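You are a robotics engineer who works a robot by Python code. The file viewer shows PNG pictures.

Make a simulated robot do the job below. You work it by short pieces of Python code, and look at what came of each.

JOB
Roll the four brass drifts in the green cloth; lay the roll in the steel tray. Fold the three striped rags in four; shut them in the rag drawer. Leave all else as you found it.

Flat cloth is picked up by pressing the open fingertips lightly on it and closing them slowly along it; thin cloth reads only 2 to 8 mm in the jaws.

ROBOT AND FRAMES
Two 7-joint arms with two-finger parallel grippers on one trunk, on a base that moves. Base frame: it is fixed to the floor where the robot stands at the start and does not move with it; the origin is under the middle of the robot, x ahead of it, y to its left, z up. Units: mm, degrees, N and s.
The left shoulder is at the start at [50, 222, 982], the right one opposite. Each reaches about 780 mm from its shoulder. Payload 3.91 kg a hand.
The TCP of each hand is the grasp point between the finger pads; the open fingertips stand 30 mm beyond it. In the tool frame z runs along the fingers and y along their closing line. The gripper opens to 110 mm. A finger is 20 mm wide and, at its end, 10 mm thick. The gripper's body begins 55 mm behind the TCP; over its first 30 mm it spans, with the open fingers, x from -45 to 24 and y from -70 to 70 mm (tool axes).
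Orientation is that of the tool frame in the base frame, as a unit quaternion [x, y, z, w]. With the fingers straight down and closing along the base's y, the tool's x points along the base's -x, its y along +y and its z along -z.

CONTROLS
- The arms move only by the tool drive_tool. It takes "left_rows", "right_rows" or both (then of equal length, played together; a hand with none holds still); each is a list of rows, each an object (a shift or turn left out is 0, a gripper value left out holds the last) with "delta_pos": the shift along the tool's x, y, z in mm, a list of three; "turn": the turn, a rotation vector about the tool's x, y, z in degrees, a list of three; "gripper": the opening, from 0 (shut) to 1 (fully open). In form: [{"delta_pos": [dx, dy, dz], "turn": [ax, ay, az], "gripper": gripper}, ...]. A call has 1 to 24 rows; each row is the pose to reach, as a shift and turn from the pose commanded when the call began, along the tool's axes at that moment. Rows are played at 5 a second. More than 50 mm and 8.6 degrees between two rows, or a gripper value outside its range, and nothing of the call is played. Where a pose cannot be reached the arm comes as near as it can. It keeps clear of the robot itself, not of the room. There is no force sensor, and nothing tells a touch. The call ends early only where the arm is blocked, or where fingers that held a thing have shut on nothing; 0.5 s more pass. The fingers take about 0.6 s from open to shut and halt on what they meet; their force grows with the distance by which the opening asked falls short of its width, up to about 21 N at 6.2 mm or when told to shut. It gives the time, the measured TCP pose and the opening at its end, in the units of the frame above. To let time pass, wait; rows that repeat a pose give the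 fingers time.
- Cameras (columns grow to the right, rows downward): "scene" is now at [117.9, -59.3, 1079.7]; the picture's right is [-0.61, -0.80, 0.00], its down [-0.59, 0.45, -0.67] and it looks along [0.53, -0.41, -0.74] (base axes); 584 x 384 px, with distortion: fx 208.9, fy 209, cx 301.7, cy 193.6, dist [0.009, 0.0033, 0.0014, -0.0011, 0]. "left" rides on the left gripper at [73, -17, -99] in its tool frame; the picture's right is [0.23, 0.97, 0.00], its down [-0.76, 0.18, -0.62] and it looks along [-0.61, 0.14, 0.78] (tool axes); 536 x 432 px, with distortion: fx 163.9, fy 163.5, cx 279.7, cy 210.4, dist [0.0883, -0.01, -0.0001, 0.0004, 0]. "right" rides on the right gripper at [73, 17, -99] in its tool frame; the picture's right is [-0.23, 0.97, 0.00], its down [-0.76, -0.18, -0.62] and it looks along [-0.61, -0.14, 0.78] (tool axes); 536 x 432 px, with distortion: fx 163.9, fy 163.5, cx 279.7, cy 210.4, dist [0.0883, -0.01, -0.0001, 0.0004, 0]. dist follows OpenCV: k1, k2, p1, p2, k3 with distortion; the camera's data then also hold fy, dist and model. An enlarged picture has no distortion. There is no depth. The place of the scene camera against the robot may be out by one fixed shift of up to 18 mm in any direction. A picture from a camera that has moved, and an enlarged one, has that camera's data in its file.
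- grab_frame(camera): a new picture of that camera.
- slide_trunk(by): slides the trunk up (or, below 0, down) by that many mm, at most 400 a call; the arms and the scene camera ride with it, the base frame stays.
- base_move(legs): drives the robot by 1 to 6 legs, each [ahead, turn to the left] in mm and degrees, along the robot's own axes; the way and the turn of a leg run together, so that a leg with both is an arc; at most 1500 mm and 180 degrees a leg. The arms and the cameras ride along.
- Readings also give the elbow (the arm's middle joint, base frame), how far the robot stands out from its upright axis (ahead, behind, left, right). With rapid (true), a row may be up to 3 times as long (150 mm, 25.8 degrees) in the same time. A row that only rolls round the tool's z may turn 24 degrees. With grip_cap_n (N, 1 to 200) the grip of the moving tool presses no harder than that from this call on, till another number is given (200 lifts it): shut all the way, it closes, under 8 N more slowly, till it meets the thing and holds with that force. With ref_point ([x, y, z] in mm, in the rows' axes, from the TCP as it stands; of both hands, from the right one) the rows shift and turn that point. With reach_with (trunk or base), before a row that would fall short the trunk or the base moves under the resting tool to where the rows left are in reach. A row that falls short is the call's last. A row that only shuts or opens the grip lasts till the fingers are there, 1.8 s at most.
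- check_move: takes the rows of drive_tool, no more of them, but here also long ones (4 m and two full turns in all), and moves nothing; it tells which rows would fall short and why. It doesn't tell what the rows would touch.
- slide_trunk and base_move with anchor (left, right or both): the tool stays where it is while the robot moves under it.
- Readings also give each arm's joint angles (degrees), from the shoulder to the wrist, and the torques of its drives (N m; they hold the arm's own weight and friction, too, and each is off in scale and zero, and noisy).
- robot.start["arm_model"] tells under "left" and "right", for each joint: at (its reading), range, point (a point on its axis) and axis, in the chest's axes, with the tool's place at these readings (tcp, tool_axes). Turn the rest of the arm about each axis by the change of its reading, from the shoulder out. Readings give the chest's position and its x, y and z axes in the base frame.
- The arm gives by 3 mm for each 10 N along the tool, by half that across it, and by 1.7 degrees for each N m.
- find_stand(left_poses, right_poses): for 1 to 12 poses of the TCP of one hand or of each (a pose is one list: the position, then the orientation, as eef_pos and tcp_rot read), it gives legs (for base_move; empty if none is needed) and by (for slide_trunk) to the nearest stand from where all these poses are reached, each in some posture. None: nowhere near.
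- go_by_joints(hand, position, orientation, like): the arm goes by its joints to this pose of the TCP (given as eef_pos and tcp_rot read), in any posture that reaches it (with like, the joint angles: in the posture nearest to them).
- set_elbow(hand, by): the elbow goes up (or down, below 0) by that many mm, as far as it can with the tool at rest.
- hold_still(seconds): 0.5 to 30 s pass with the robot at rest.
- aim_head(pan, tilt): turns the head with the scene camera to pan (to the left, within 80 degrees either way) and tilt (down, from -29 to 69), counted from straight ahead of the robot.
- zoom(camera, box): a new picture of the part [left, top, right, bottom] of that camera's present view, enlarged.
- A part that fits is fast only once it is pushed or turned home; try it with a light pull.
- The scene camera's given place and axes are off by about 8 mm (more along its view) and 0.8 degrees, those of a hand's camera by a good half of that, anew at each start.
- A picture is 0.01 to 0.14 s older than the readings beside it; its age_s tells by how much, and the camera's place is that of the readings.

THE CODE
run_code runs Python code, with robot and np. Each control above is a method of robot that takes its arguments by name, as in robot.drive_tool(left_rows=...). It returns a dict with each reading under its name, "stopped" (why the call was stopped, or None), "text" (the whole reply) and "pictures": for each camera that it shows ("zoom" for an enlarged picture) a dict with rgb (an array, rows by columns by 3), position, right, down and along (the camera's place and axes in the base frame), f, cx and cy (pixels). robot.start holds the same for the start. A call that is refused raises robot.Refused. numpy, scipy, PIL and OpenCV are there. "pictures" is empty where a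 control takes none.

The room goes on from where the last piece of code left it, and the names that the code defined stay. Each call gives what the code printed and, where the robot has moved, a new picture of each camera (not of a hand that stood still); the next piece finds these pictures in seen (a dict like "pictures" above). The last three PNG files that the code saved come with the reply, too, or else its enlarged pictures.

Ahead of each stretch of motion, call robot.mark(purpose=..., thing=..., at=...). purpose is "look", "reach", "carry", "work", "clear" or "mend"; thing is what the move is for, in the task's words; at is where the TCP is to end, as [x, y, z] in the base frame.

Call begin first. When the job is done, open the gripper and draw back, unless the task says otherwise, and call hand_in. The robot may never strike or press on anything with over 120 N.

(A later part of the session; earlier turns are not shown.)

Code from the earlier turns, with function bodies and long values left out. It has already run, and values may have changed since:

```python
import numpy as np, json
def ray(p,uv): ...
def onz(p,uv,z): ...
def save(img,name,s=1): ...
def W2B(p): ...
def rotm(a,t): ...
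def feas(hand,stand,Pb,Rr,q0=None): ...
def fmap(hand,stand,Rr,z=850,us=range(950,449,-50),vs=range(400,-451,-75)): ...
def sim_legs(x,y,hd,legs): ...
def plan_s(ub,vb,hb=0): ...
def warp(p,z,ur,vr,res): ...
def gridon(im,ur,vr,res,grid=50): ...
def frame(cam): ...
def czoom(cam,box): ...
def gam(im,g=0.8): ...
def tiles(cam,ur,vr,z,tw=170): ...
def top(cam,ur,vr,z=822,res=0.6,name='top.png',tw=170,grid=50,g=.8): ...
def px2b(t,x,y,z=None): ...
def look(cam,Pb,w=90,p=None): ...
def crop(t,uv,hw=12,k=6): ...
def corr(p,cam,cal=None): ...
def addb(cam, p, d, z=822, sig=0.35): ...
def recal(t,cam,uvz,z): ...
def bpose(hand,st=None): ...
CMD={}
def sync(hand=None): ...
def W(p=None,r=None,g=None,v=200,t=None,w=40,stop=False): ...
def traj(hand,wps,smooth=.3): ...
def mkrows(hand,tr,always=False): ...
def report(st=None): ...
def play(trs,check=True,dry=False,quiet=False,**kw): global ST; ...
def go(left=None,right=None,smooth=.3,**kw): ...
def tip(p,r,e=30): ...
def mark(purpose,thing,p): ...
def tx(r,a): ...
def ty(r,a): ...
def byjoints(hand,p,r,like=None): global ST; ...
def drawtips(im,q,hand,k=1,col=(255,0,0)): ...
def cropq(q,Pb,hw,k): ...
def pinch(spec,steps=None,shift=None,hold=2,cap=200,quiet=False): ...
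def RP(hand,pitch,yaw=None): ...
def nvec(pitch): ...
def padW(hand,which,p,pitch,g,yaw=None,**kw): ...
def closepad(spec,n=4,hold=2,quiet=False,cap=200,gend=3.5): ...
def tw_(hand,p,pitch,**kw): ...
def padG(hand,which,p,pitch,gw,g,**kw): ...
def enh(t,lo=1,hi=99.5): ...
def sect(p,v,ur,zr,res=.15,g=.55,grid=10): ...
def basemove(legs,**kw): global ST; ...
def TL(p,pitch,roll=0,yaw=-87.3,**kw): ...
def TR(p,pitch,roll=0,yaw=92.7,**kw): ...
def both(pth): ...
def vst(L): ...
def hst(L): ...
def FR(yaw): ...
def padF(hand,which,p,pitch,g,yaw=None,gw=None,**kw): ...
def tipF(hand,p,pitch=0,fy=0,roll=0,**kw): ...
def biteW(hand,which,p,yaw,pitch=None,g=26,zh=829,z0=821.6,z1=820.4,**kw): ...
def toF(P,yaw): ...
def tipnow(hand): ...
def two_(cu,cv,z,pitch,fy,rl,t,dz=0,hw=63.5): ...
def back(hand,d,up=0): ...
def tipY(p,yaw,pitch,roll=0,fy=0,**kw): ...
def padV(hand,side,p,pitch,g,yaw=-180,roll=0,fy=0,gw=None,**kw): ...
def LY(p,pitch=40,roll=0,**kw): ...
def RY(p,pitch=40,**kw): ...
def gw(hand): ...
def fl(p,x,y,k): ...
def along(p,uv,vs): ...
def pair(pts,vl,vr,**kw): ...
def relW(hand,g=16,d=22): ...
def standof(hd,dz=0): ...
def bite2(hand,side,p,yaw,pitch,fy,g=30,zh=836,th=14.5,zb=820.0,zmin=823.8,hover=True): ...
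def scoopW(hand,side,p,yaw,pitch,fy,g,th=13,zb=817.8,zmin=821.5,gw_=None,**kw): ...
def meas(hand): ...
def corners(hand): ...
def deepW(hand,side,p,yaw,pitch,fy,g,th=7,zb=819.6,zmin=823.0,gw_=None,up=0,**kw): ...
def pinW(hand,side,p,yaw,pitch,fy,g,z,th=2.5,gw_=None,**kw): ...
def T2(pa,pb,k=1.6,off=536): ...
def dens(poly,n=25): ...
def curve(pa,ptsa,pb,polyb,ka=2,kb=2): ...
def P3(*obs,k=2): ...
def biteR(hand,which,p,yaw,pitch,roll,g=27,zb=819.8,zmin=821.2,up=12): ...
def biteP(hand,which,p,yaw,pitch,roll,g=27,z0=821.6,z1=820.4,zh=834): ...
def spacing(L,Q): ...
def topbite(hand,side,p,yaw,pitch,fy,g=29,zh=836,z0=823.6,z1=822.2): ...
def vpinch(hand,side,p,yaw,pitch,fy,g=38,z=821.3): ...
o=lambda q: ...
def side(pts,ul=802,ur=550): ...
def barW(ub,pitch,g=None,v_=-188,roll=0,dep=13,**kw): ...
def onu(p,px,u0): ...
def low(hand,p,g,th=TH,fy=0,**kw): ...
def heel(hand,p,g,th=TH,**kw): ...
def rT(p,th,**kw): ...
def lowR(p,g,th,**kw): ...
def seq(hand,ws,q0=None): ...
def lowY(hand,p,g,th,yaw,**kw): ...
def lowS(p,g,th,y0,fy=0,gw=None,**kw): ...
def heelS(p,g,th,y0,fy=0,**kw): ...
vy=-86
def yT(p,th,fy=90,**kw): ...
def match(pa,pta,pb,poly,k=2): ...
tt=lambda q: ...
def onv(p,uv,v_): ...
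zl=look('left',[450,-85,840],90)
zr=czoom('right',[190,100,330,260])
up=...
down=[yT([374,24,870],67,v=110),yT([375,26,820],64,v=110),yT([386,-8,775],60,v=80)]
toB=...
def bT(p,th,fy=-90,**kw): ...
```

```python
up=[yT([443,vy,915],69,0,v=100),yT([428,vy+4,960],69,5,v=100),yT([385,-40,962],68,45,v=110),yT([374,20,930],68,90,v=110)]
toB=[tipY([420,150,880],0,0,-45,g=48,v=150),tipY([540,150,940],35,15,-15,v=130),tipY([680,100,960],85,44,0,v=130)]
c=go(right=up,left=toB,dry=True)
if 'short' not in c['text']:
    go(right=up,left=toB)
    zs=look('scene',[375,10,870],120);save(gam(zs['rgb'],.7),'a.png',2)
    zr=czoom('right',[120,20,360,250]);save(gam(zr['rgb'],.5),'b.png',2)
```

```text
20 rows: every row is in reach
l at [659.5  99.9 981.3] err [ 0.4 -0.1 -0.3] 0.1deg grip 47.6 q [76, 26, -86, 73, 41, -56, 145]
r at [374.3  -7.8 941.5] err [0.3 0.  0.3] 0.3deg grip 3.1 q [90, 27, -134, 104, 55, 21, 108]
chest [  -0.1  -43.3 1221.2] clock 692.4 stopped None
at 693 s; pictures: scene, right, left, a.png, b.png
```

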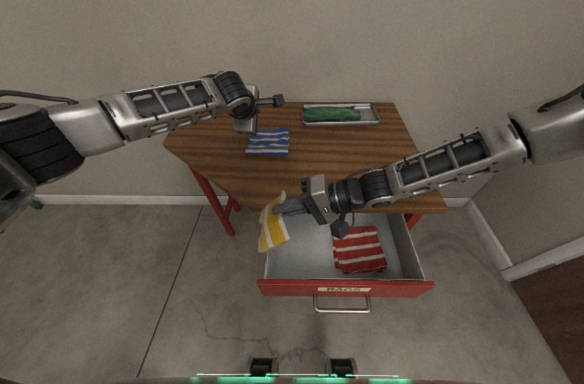

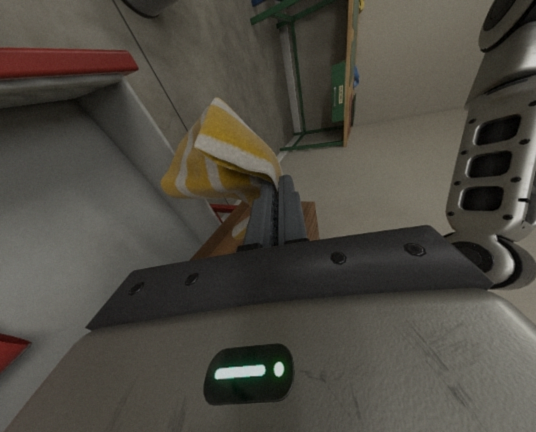

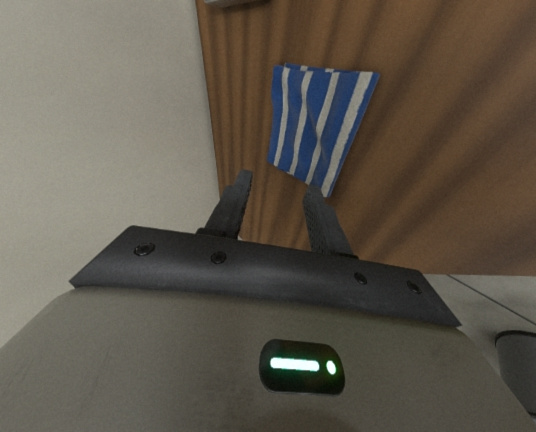

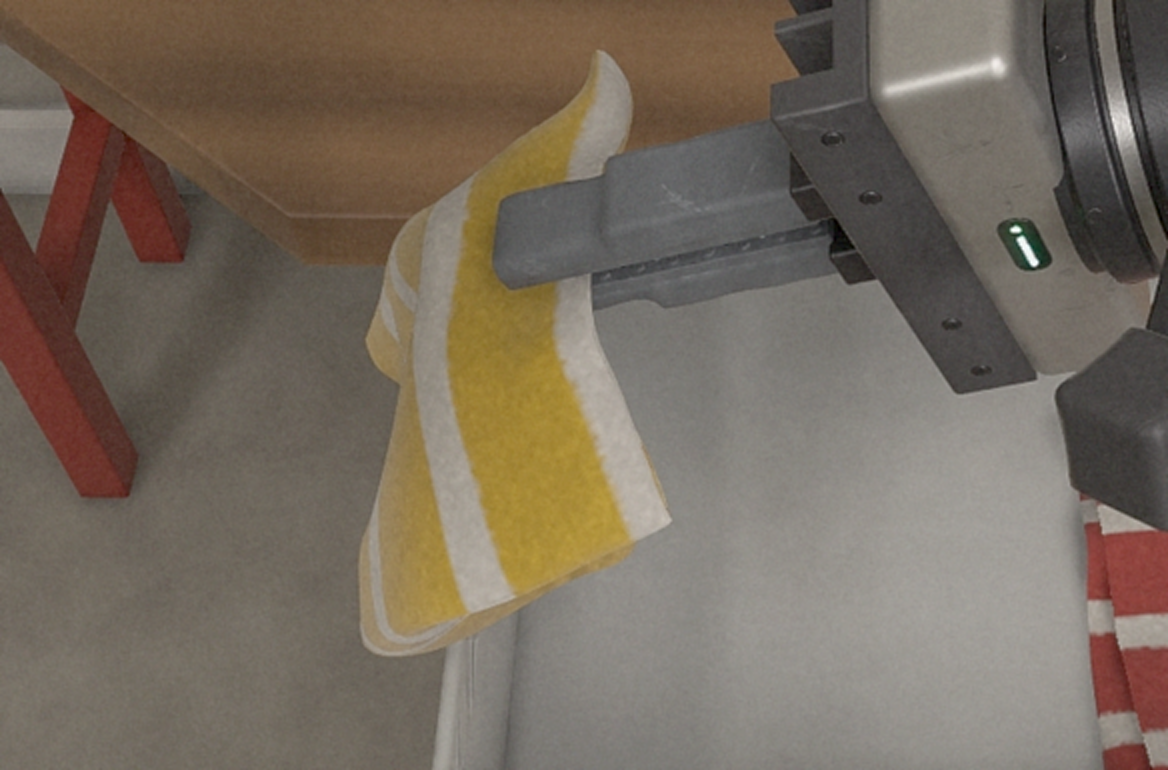

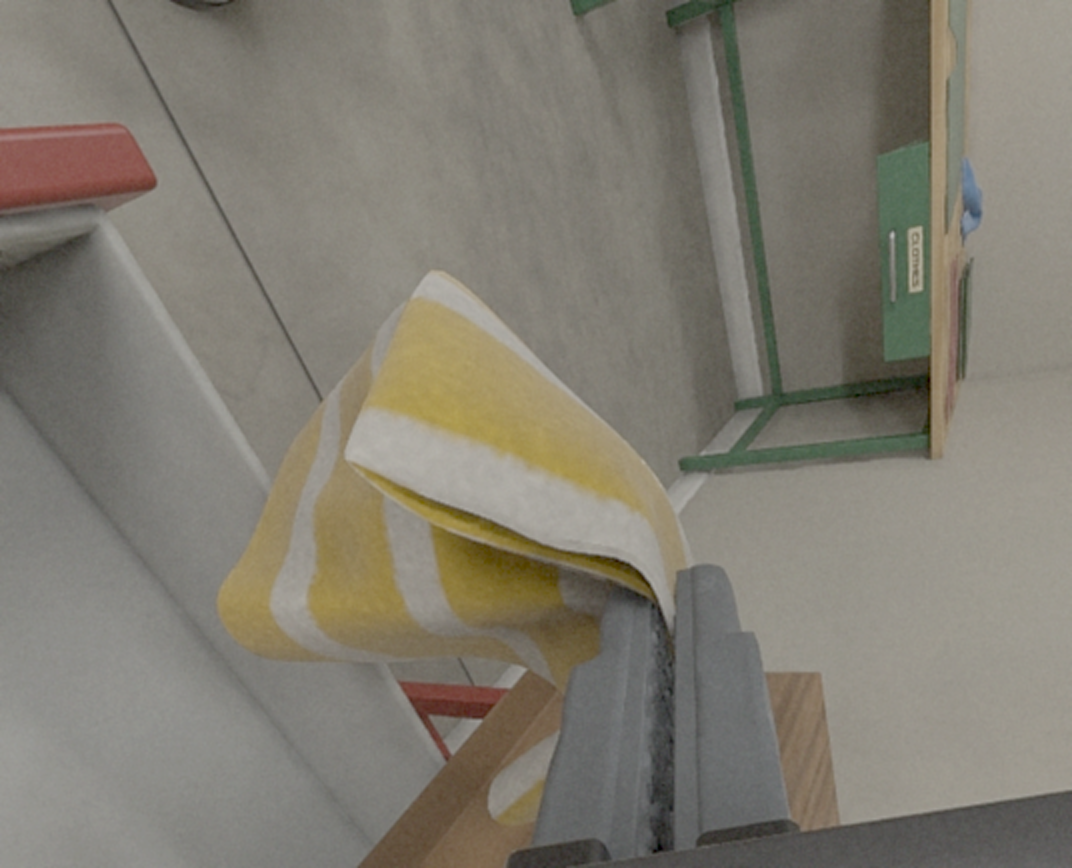

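```python
print('bulge',P3((zs,(385,655)),(zr,(435,272))))
print('corner',P3((zs,(670,520)),(zr,(347,457))))
for z_ in (790,805,820):
    print(z_,[W2B(onz(zr,np.array(pt)/2,z_))[0].round() for pt in [(222,600),(260,655),(300,430)]],[W2B(onz(zs,np.array(pt)/2,z_))[0].round() for pt in [(630,555),(368,340),(400,385)]])
print(match(zr,(222,600),zs,[(630,555),(560,585),(470,630),(400,655)]))
```

```text
bulge (array([304.5,  50.1, 875.6]), [2.1, 2.1])
corner (array([323.6, -15.2, 902. ]), [0.6, 0.6])
790 [array([365.,  12., 790.]), array([384.,  11., 790.]), array([336.,  64., 790.])] [array([368.,   3., 790.]), array([437.,  85., 790.]), array([422.,  74., 790.])]
805 [array([361.,   4., 805.]), array([378.,   3., 805.]), array([333.,  53., 805.])] [array([361.,   1., 805.]), array([428.,  81., 805.]), array([413.,  70., 805.])]
820 [array([356.,  -3., 820.]), array([372.,  -4., 820.]), array([331.,  42., 820.])] [array([354.,   0., 820.]), array([419.,  78., 820.]), array([404.,  67., 820.])]
(array([358.6,   1. , 810.9]), [0.4, 0.4], array([630., 555.]))
at 693 s; pictures: none, as the robot has not moved
```

```python
go(right=[yT([375,-16,930],68,v=70)],quiet=True)
ST=robot.slide_trunk(by=-70);sync();CMD['right'][2]=0;CMD['left'][2]=48;report()
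print(tipnow('right'),tipnow('left'))
down=[yT([376,8,815],65,v=80),yT([381,-12,792],63,v=70),yT([387,-36,770],60,v=70)]
c=go(right=down,dry=True)
if 'short' not in c['text']:
    go(right=down)
    zs=look('scene',[380,-10,720],120);save(gam(zs['rgb'],.7),'a.png',2)
    zr=czoom('right',[120,20,360,250]);save(gam(zr['rgb'],.5),'b.png',2)
```

```text
l at [659.   99.2 913.1] err [0. 0. 0.] 0.0deg grip 47.6 q [76, 26, -87, 73, 41, -56, 145]
r at [375.6 -43.3 872. ] err [0. 0. 0.] 0.0deg grip 3.1 q [92, 34, -135, 105, 45, 23, 115]
chest [  -0.3  -43.2 1149.4] clock 696.3 stopped None
[375.8 -15.6 860.7] [679.9  99.2 891.6]
10 rows: every row is in reach
l at [659.   99.7 911.2] err [ 0.1  0.5 -1.9] 0.2deg grip 47.6 q [76, 26, -87, 73, 41, -56, 145]
r at [387.6 -62.1 783.8] err [ 0.6 -0.1 -1.2] 0.5deg grip 3.1 q [82, 29, -136, 92, 34, 24, 120]
chest [  -0.2  -43.2 1151.4] clock 699.1 stopped None
at 699 s; pictures: scene, right, left, a.png, b.png
```

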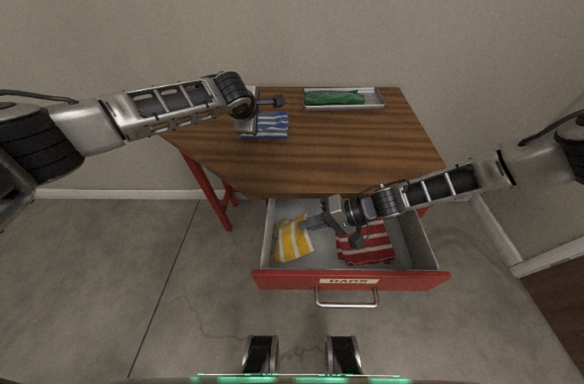

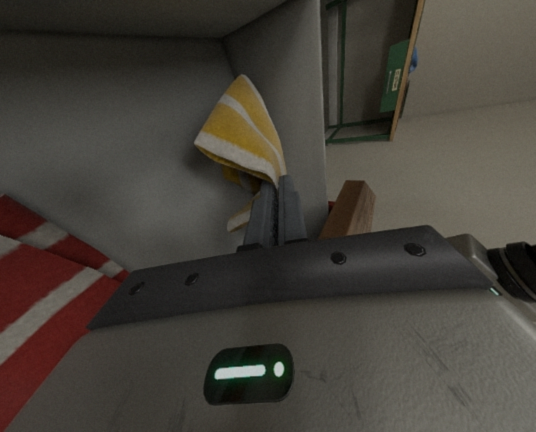

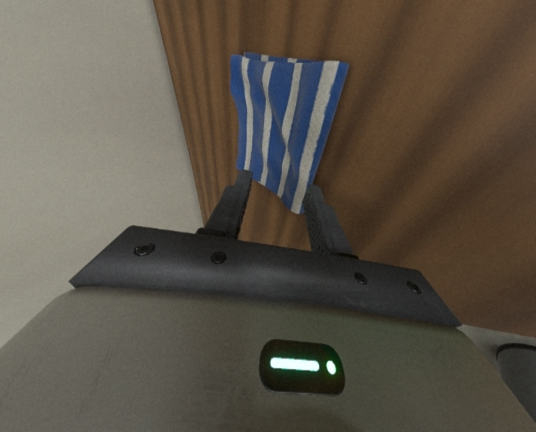

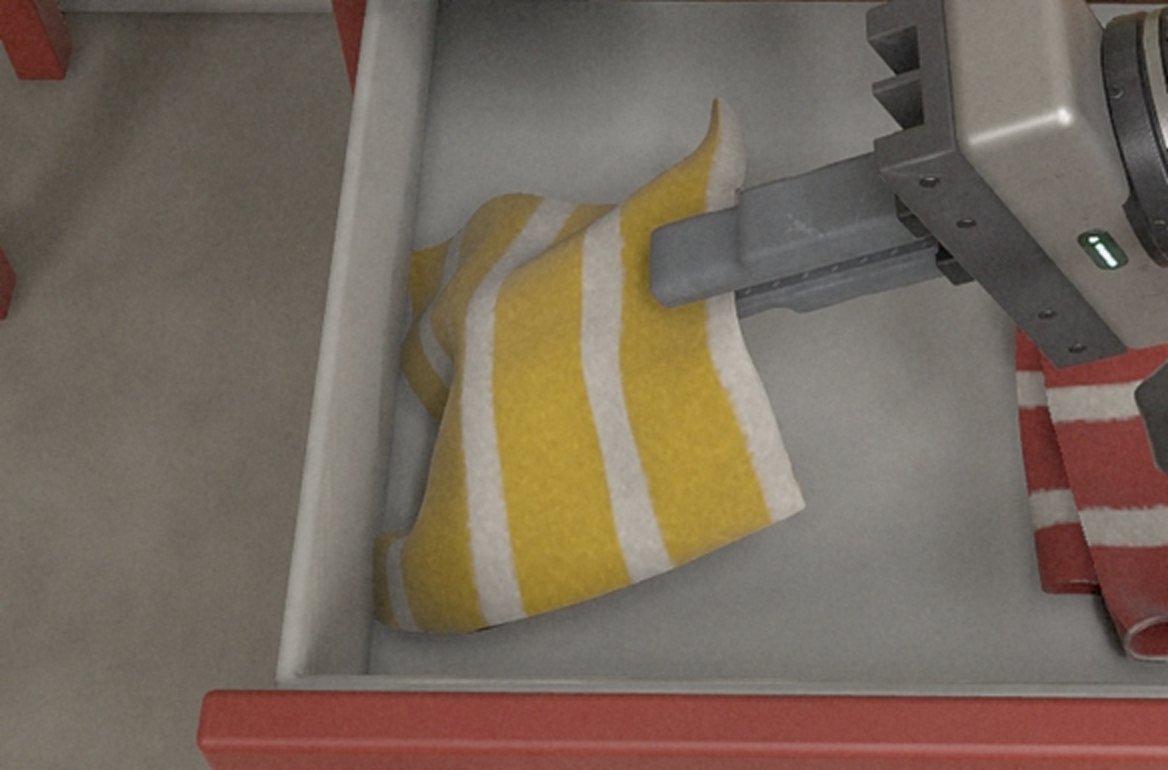

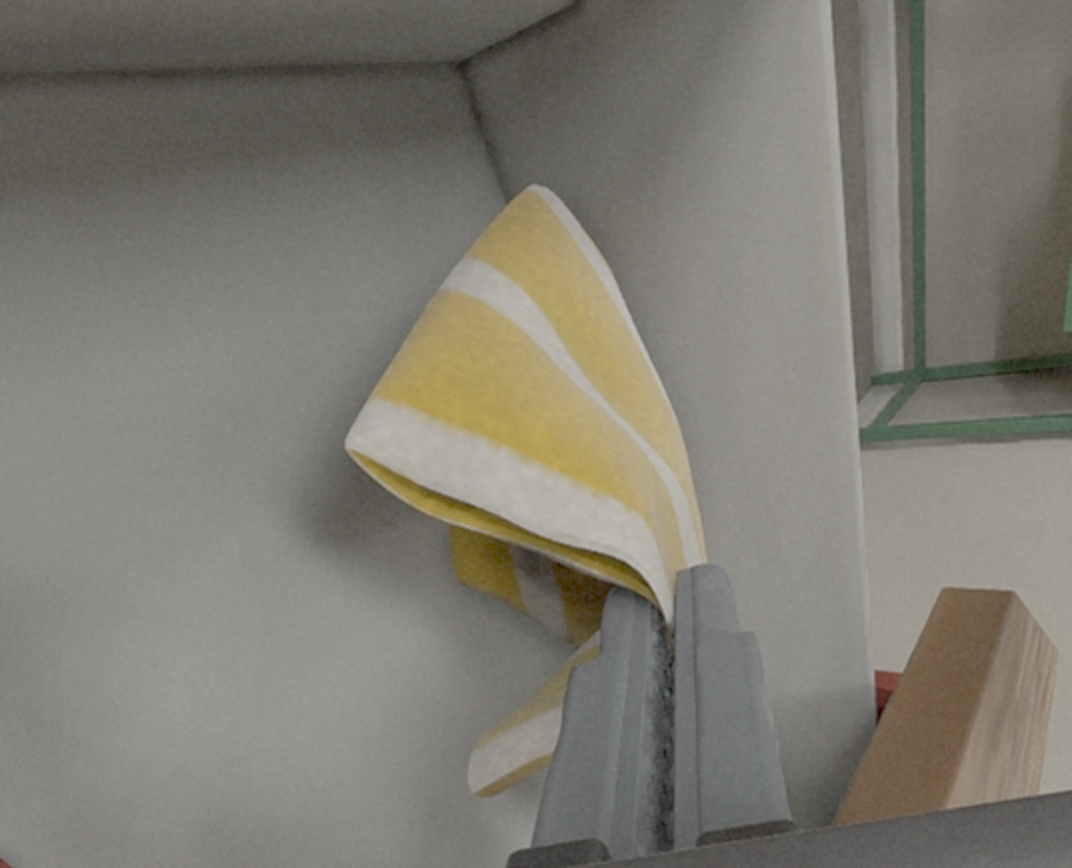

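```python
for pt in [(452,530),(458,583),(520,612),(578,645)]: print(pt,W2B(onz(zr,np.array(pt)/2,686))[0].round(),W2B(onz(zr,np.array(pt)/2,710))[0].round())
print('floor corner',W2B(onz(zr,np.array((463,66))/2,683))[0].round())
for pt in [(412,252),(500,196),(402,350),(440,415),(380,535),(380,620)]: print(pt,W2B(onz(zs,np.array(pt)/2,690))[0].round(),W2B(onz(zs,np.array(pt)/2,710))[0].round())
z3=czoom('right',[200,135,290,245]);save(gam(z3['rgb'],.4),'b.png',2)
zs2=look('scene',[400,15,700],60);save(gam(zs2['rgb'],.6),'a.png',2)
```

```text
(452, 530) [377. -19. 686.] [369. -37. 710.]
(458, 583) [391. -25. 686.] [380. -42. 710.]
(520, 612) [412.  -9. 686.] [398. -28. 710.]
(578, 645) [437.  10. 686.] [419. -12. 710.]
floor corner [279.  49. 683.]
(412, 252) [440.  46. 690.] [429.  43. 710.]
(500, 196) [461.  20. 690.] [449.  18. 710.]
(402, 350) [407.  46. 690.] [396.  43. 710.]
(440, 415) [385.  33. 690.] [376.  30. 710.]
(380, 535) [348.  47. 690.] [340.  43. 710.]
(380, 620) [324.  44. 690.] [316.  41. 710.]
at 699 s; pictures: b.png, a.png
```

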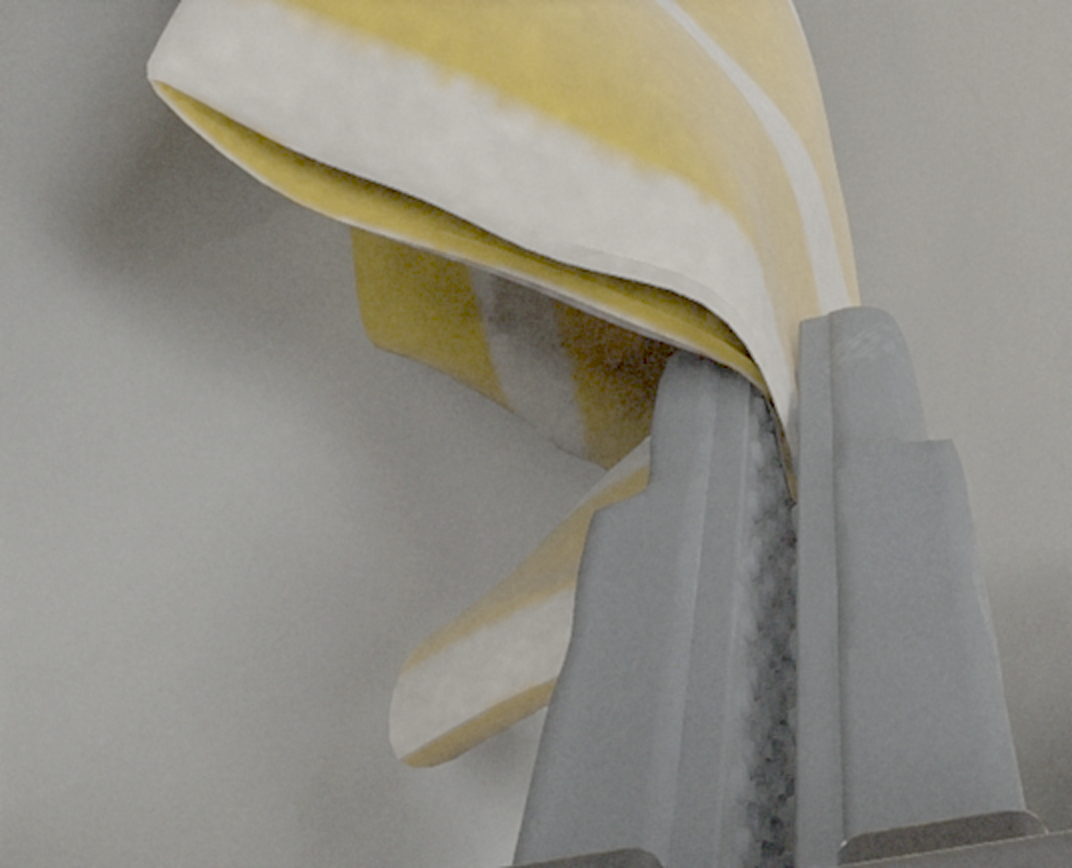

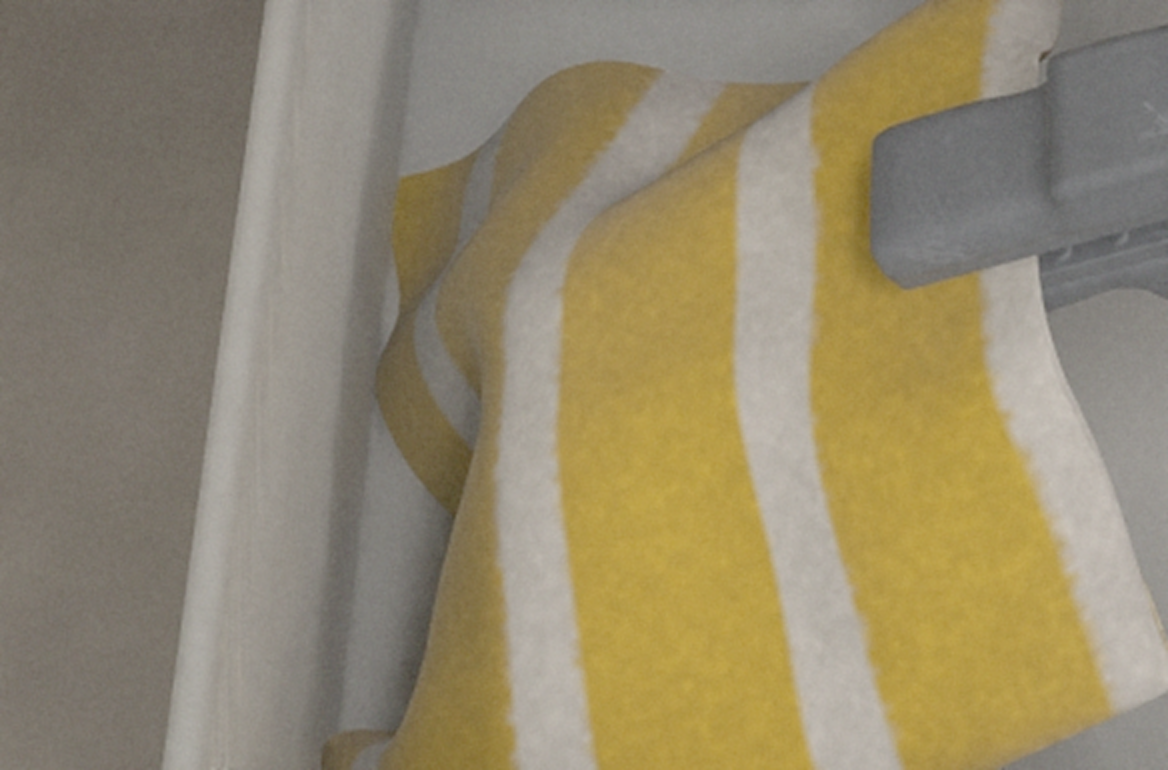

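```python
go(right=[yT([388,-108,768],60,v=70)])
zs=look('scene',[380,-30,720],120);save(gam(zs['rgb'],.7),'a.png',2)
zr=czoom('right',[160,60,320,250]);save(gam(zr['rgb'],.45),'b.png',2)
```

```text
l at [659.1  99.5 911.6] err [ 0.1  0.3 -1.5] 0.2deg grip 47.6 q [76, 26, -87, 73, 41, -56, 145]
r at [ 388.7 -134.4  782.1] err [ 0.7 -0.4 -0.9] 0.4deg grip 3.1 q [80, 41, -133, 92, 15, 30, 132]
chest [  -0.2  -43.2 1150.1] clock 701.0 stopped None
at 701 s; pictures: scene, right, a.png, b.png
```

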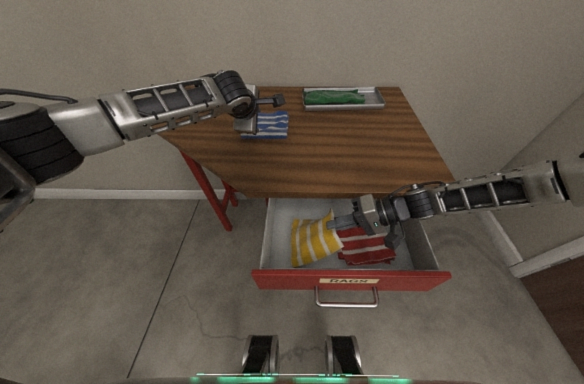

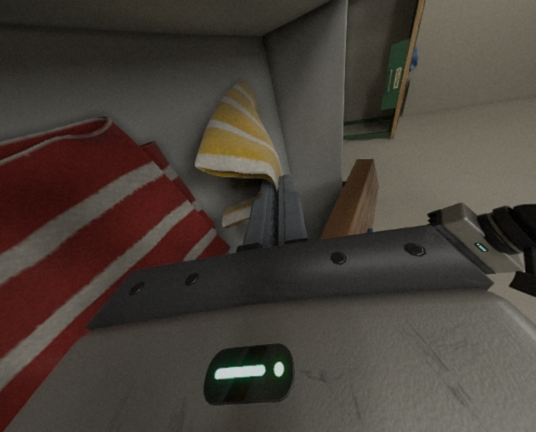

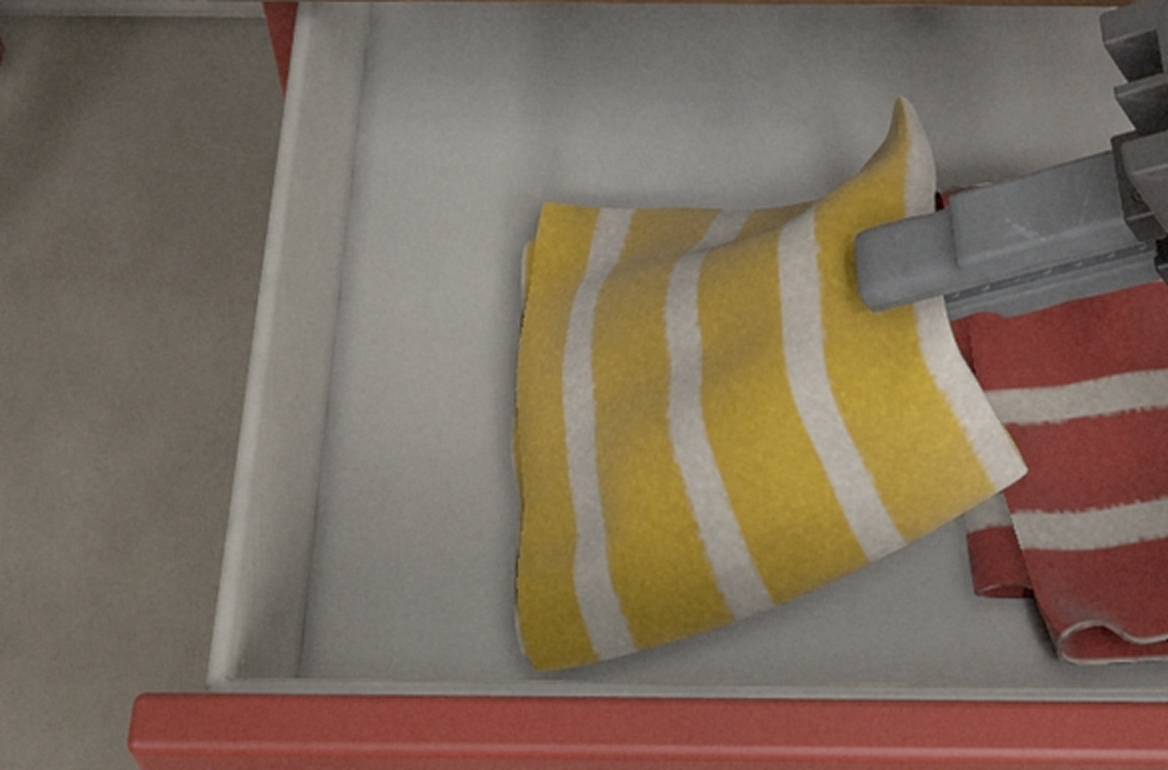

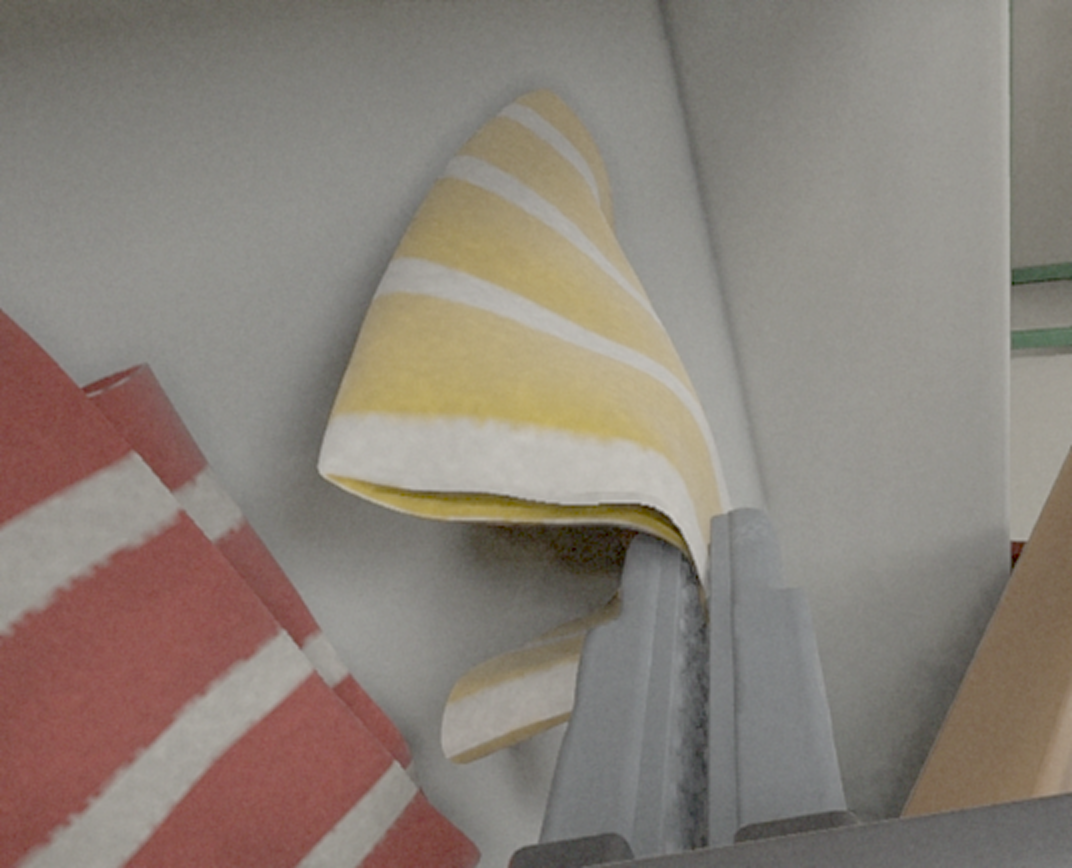

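```python
def onsph(p,uv,C,r_):
    d=ray(p,np.array(uv,float))[0];o=np.array(p['position'],float)
    ob=W2B(o);db=W2B(o+d)-ob;db/=np.linalg.norm(db);t0=(np.array(C)-ob)@db;h2=r_**2-np.sum((ob+db*t0-C)**2)
    return [(ob+db*(t0+s_*np.sqrt(max(h2,0)))).round(1) for s_ in (-1,1)]
C=tipnow('right')+CMD['right'][1].apply([0,0,-14]);print(C)
print(onsph(zr,np.array((460,762))/2,C,68))
print('near corner',P3((zs,(1026,470)),(zr,(320,468))))
print('hem',[W2B(onz(zs,np.array(pt)/2,690))[0].round() for pt in [(543,203),(527,245),(515,450),(535,668)]])
```

```text
[ 388.  -120.1  775. ]
[array([ 362. , -181.1,  790.3]), array([ 417.7, -144.7,  719. ])]
near corner (array([ 349.7, -148.9,  736. ]), [0.2, 0.2])
hem [array([460., -16., 690.]), array([444., -11., 690.]), array([375., -10., 690.]), array([312., -18., 690.])]
at 701 s; pictures: none, as the robot has not moved
```

```python
ws=[yT([404,-124,740],56,v=60),yT([398,-132,724],53,92,v=45),yT([388,-140,711],50,94,v=40)]
c=go(right=ws,dry=True)
go(right=ws)
zs=look('scene',[385,-80,700],110);save(gam(zs['rgb'],.7),'a.png',2)
zr=czoom('right',[160,60,320,250]);save(gam(zr['rgb'],.45),'b.png',2)
print(corners('right'))
```

```text
9 rows: every row is in reach
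l at [659.   99.7 911.7] err [ 0.1  0.5 -1.4] 0.2deg grip 47.6 q [76, 26, -87, 73, 41, -56, 145]
r at [ 390.4 -162.7  729.8] err [ 0.8  0.2 -0.5] 0.3deg grip 3.1 q [78, 38, -135, 84, 2, 30, 140]
chest [  -0.3  -43.1 1150.1] clock 703.4 stopped None
{(1, 'edge'): ([388.8, -138.7], np.float64(711.8)), (1, 'heel'): ([388.3, -132.4], np.float64(719.5)), (-1, 'edge'): ([388.9, -140.7], np.float64(709.4)), (-1, 'heel'): ([389.4, -147.1], np.float64(701.7))}
at 703 s; pictures: scene, right, a.png, b.png
```

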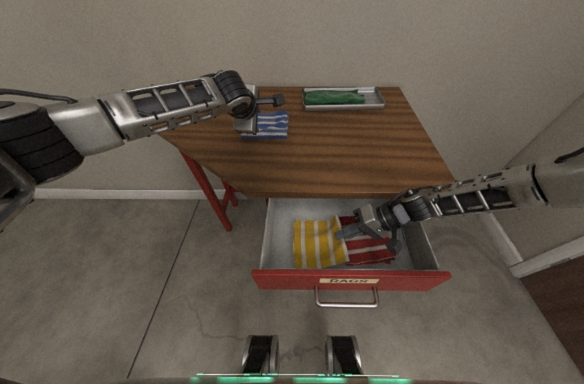

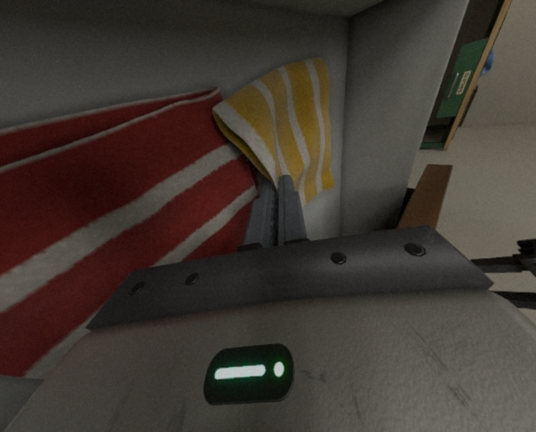

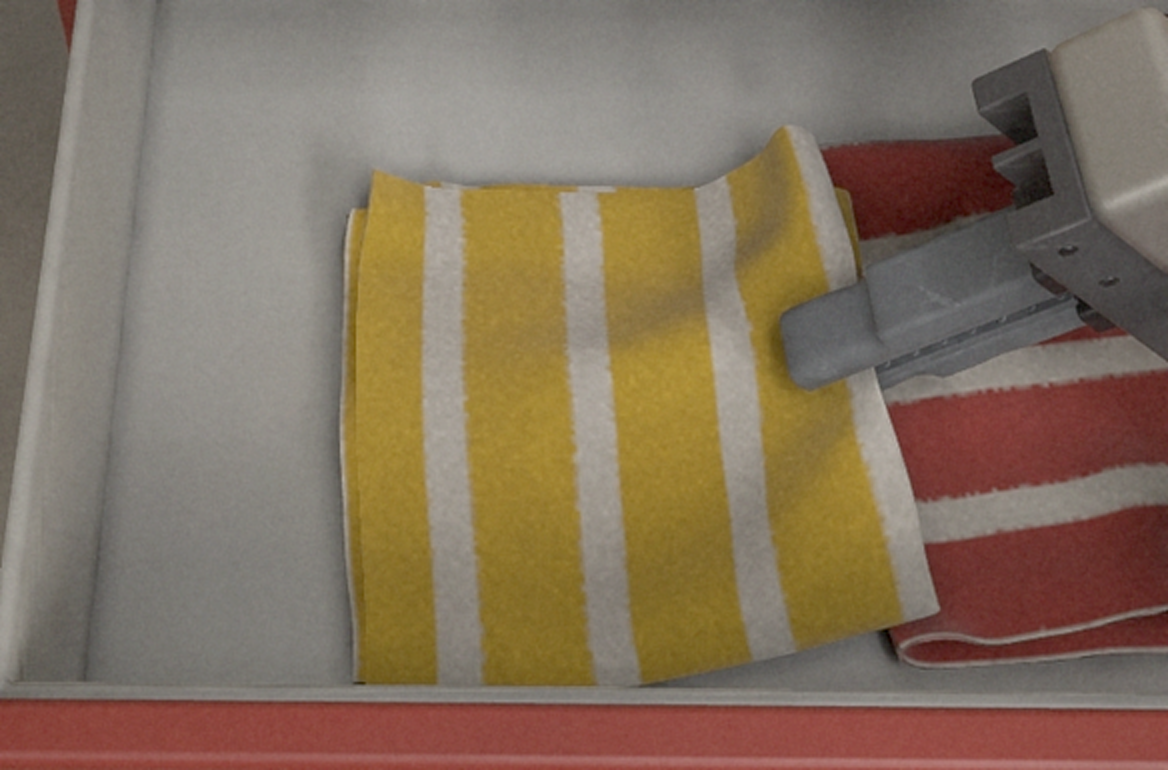

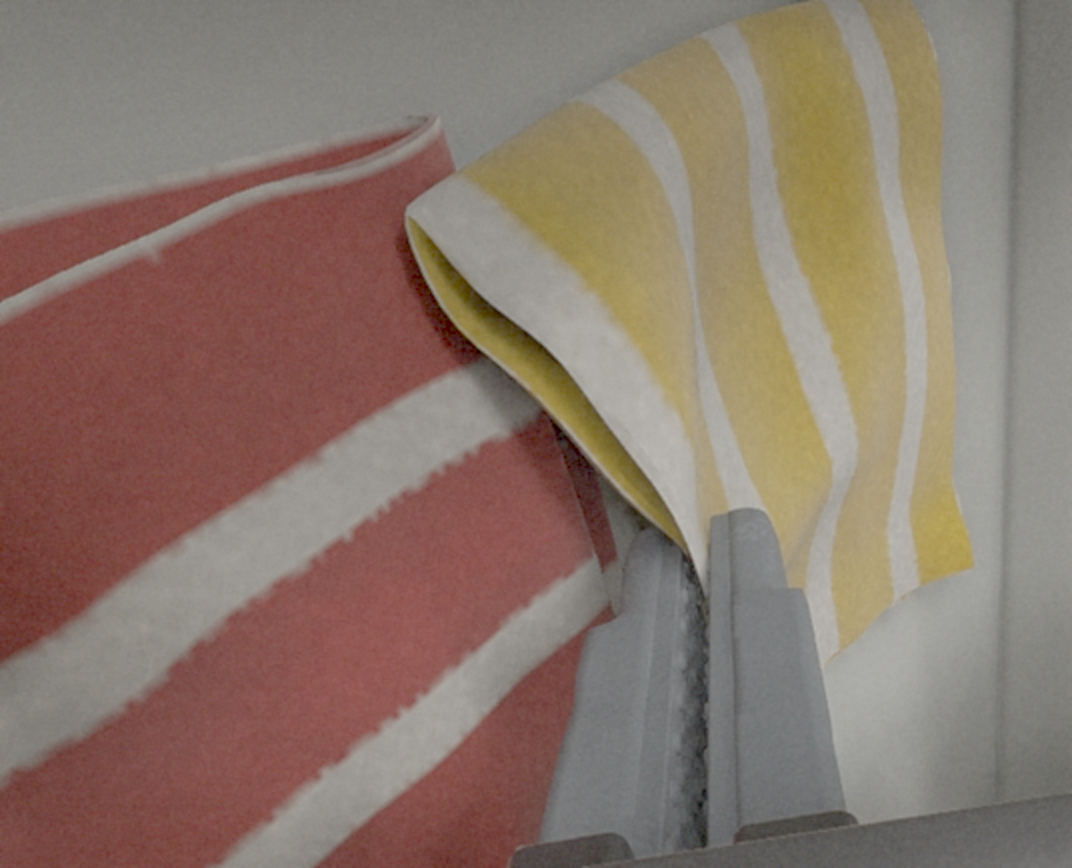

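```python
mark('clear','yellow striped rag',[394,-215,768])
rel=[lowS([388.5,-141,708],20,50,-90,94,t=.5,stop=True),lowS([390,-164,712],20,47,-90,94,v=55),yT([394,-190,752],57,90,g=30,v=80)]
lb=[heelS([729,79,850],48,47,90,v=90),heelS([730,78,821.2],48,47,90,v=40)]
c=go(right=rel,left=lb,dry=True)
if 'short' not in c['text']:
    go(right=rel,left=lb)
    print(corners('left'))
    t=top('scene',(290,500),(-330,60),z=692,res=.35,name='a.png',g=.7,tw=80)
    t=top('left',(640,870),(-30,200),z=828,res=.35,name='b.png',g=.7)
```

```text
10 rows: every row is in reach
l at [731.   78.6 868. ] err [-0.2  0.6  1.5] 0.3deg grip 46.8 q [72, 5, -82, 32, 44, -39, 135]
r at [ 394.9 -215.   767.6] err [ 0.9  0.2 -0.7] 0.4deg grip 29.2 q [77, 50, -130, 85, 1, 39, 139]
chest [  -0.9  -43.2 1151.7] clock 705.8 stopped None
{(1, 'edge'): ([737.0, 78.4], np.float64(830.4)), (1, 'heel'): ([730.2, 78.3], np.float64(823.1)), (-1, 'edge'): ([768.9, 78.6], np.float64(864.6)), (-1, 'heel'): ([775.7, 78.7], np.float64(871.9))}
at 706 s; pictures: scene, right, left, a.png, b.png
```

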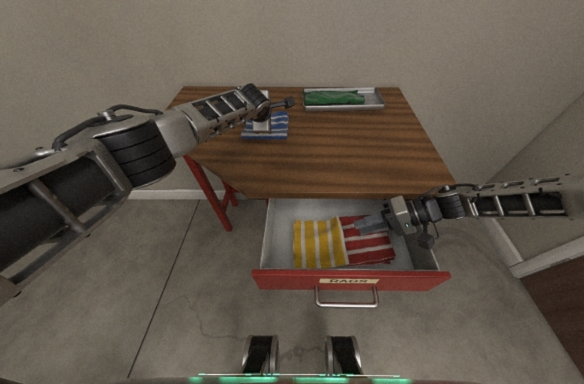

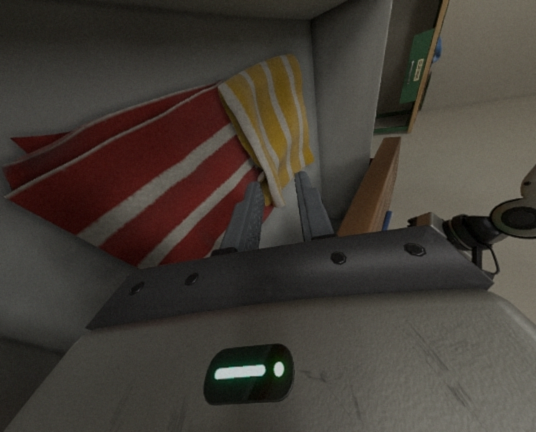

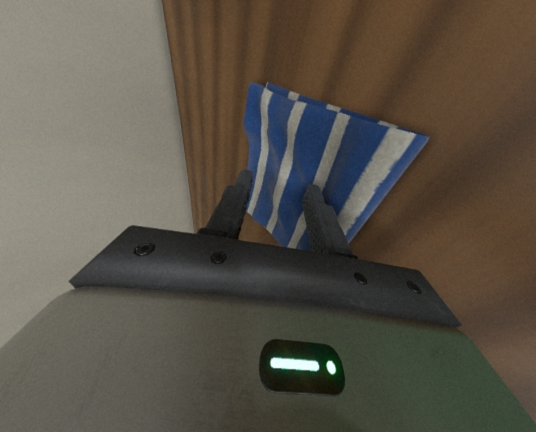

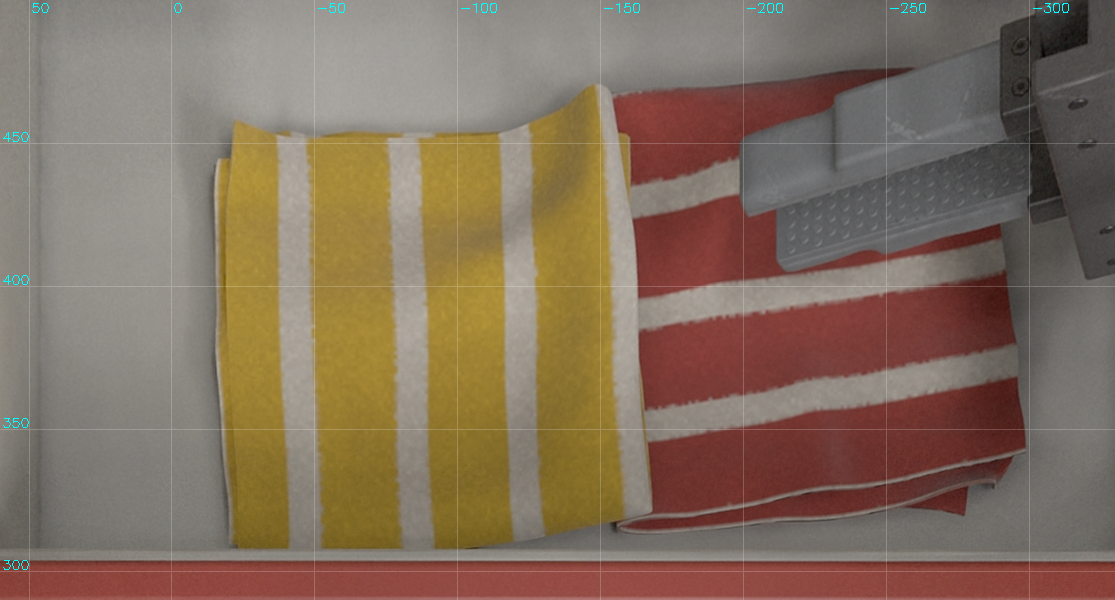

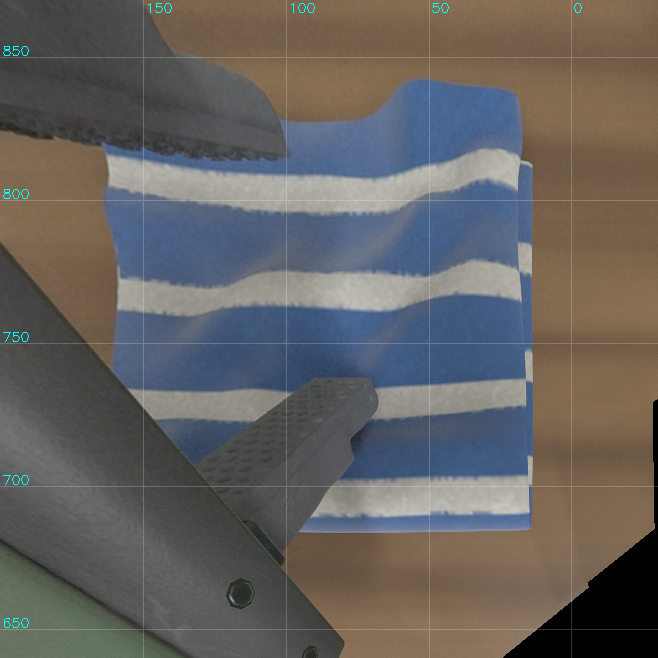

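```python
mark('carry','blue striped rag to the bench edge',[480,6,866])
ws=[heelS([479,6,821.3],48,47,90,v=85)]
c=go(left=ws,dry=True)
go(left=ws)
print(corners('left'))
t=top('left',(400,630),(-100,130),z=828,res=.35,name='b.png',g=.7)
zr=look('right',[450,15,815],70);save(gam(zr['rgb'],.5),'a.png',2)
```

```text
17 rows: every row is in reach
l at [481.1   6.3 868.1] err [0.8 0.3 1.5] 0.4deg grip 46.8 q [36, 19, -60, 109, -1, -87, 152]
r at [ 395.  -214.8  767.3] err [ 1.   0.3 -1. ] 0.3deg grip 29.2 q [77, 50, -130, 85, 0, 39, 139]
chest [  -0.4  -43.1 1150.4] clock 709.5 stopped None
{(1, 'edge'): ([487.1, 6.0], np.float64(830.5)), (1, 'heel'): ([480.3, 6.0], np.float64(823.2)), (-1, 'edge'): ([519.0, 6.3], np.float64(864.8)), (-1, 'heel'): ([525.8, 6.4], np.float64(872.1))}
at 710 s; pictures: scene, left, b.png, a.png
```

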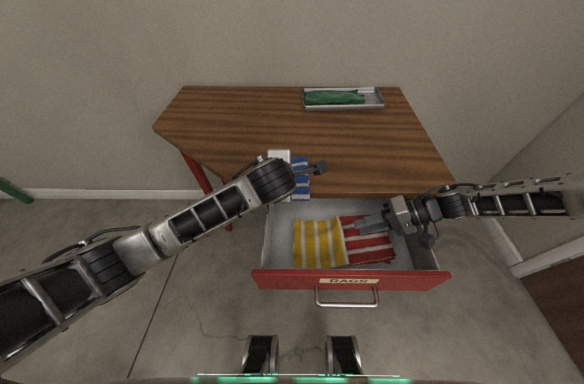

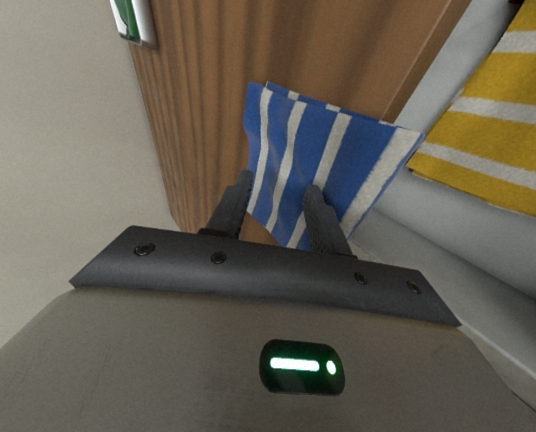

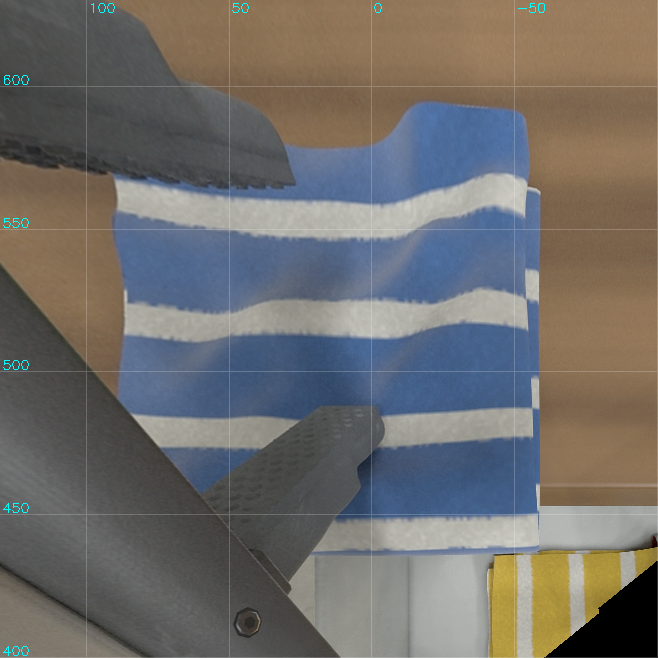

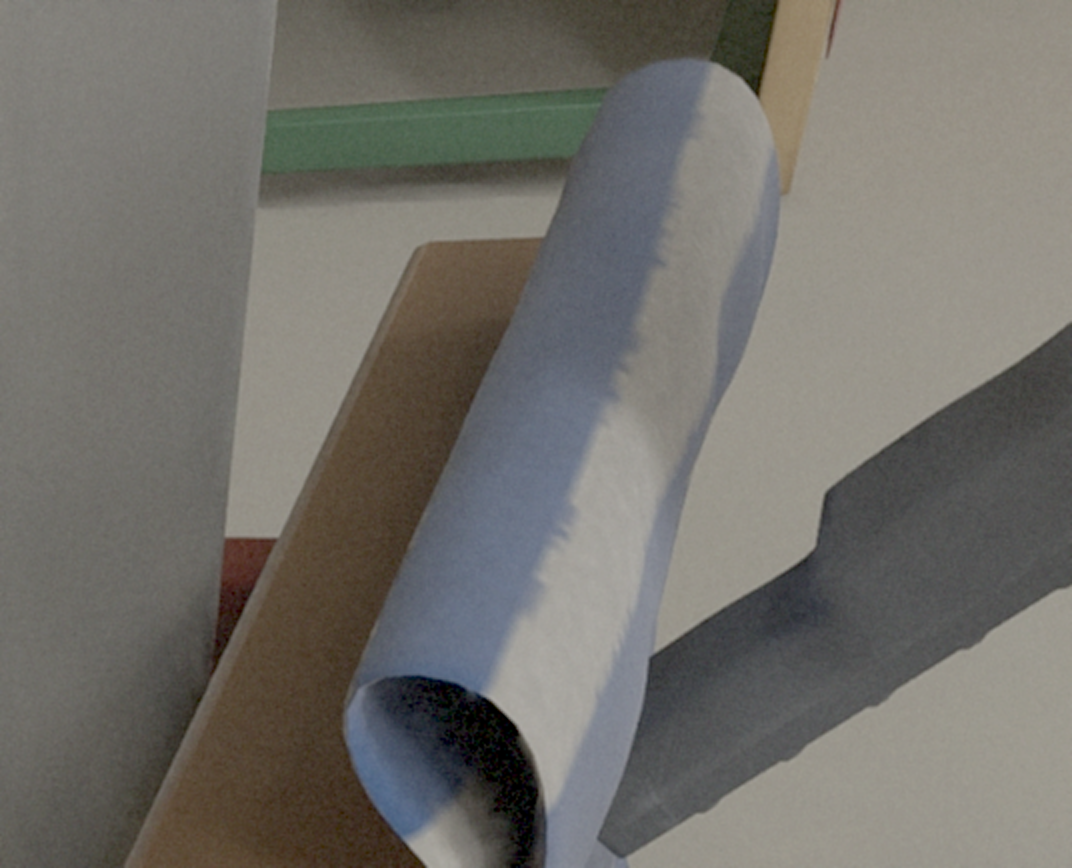

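```python
for nm,pt,v_ in [('outer',(415,677),-58),('bottom',(345,715),-58),('top',(545,800),-55),('mid outer',(560,380),15),('mid bottom',(475,400),15),('mid top',(700,450),15),('far outer',(690,60),90),('far top',(778,180),90),('far bot',(590,130),90)]:
    print(nm,onv(zr,np.array(pt)/2,v_))
zr=look('right',[490,-50,822],110);save(gam(zr['rgb'],.5),'a.png',2)
```

```text
outer [440.6 -58.  813.2]
bottom [444.4 -58.  808.5]
top [452.9 -55.  823.8]
mid outer [444.7  15.  815.4]
mid bottom [446.6  15.  808.3]
mid top [452.   15.  828.2]
far outer [437.2  90.  818.1]
far top [451.2  90.  828.9]
far bot [444.3  90.  809.4]
at 710 s; pictures: a.png
```

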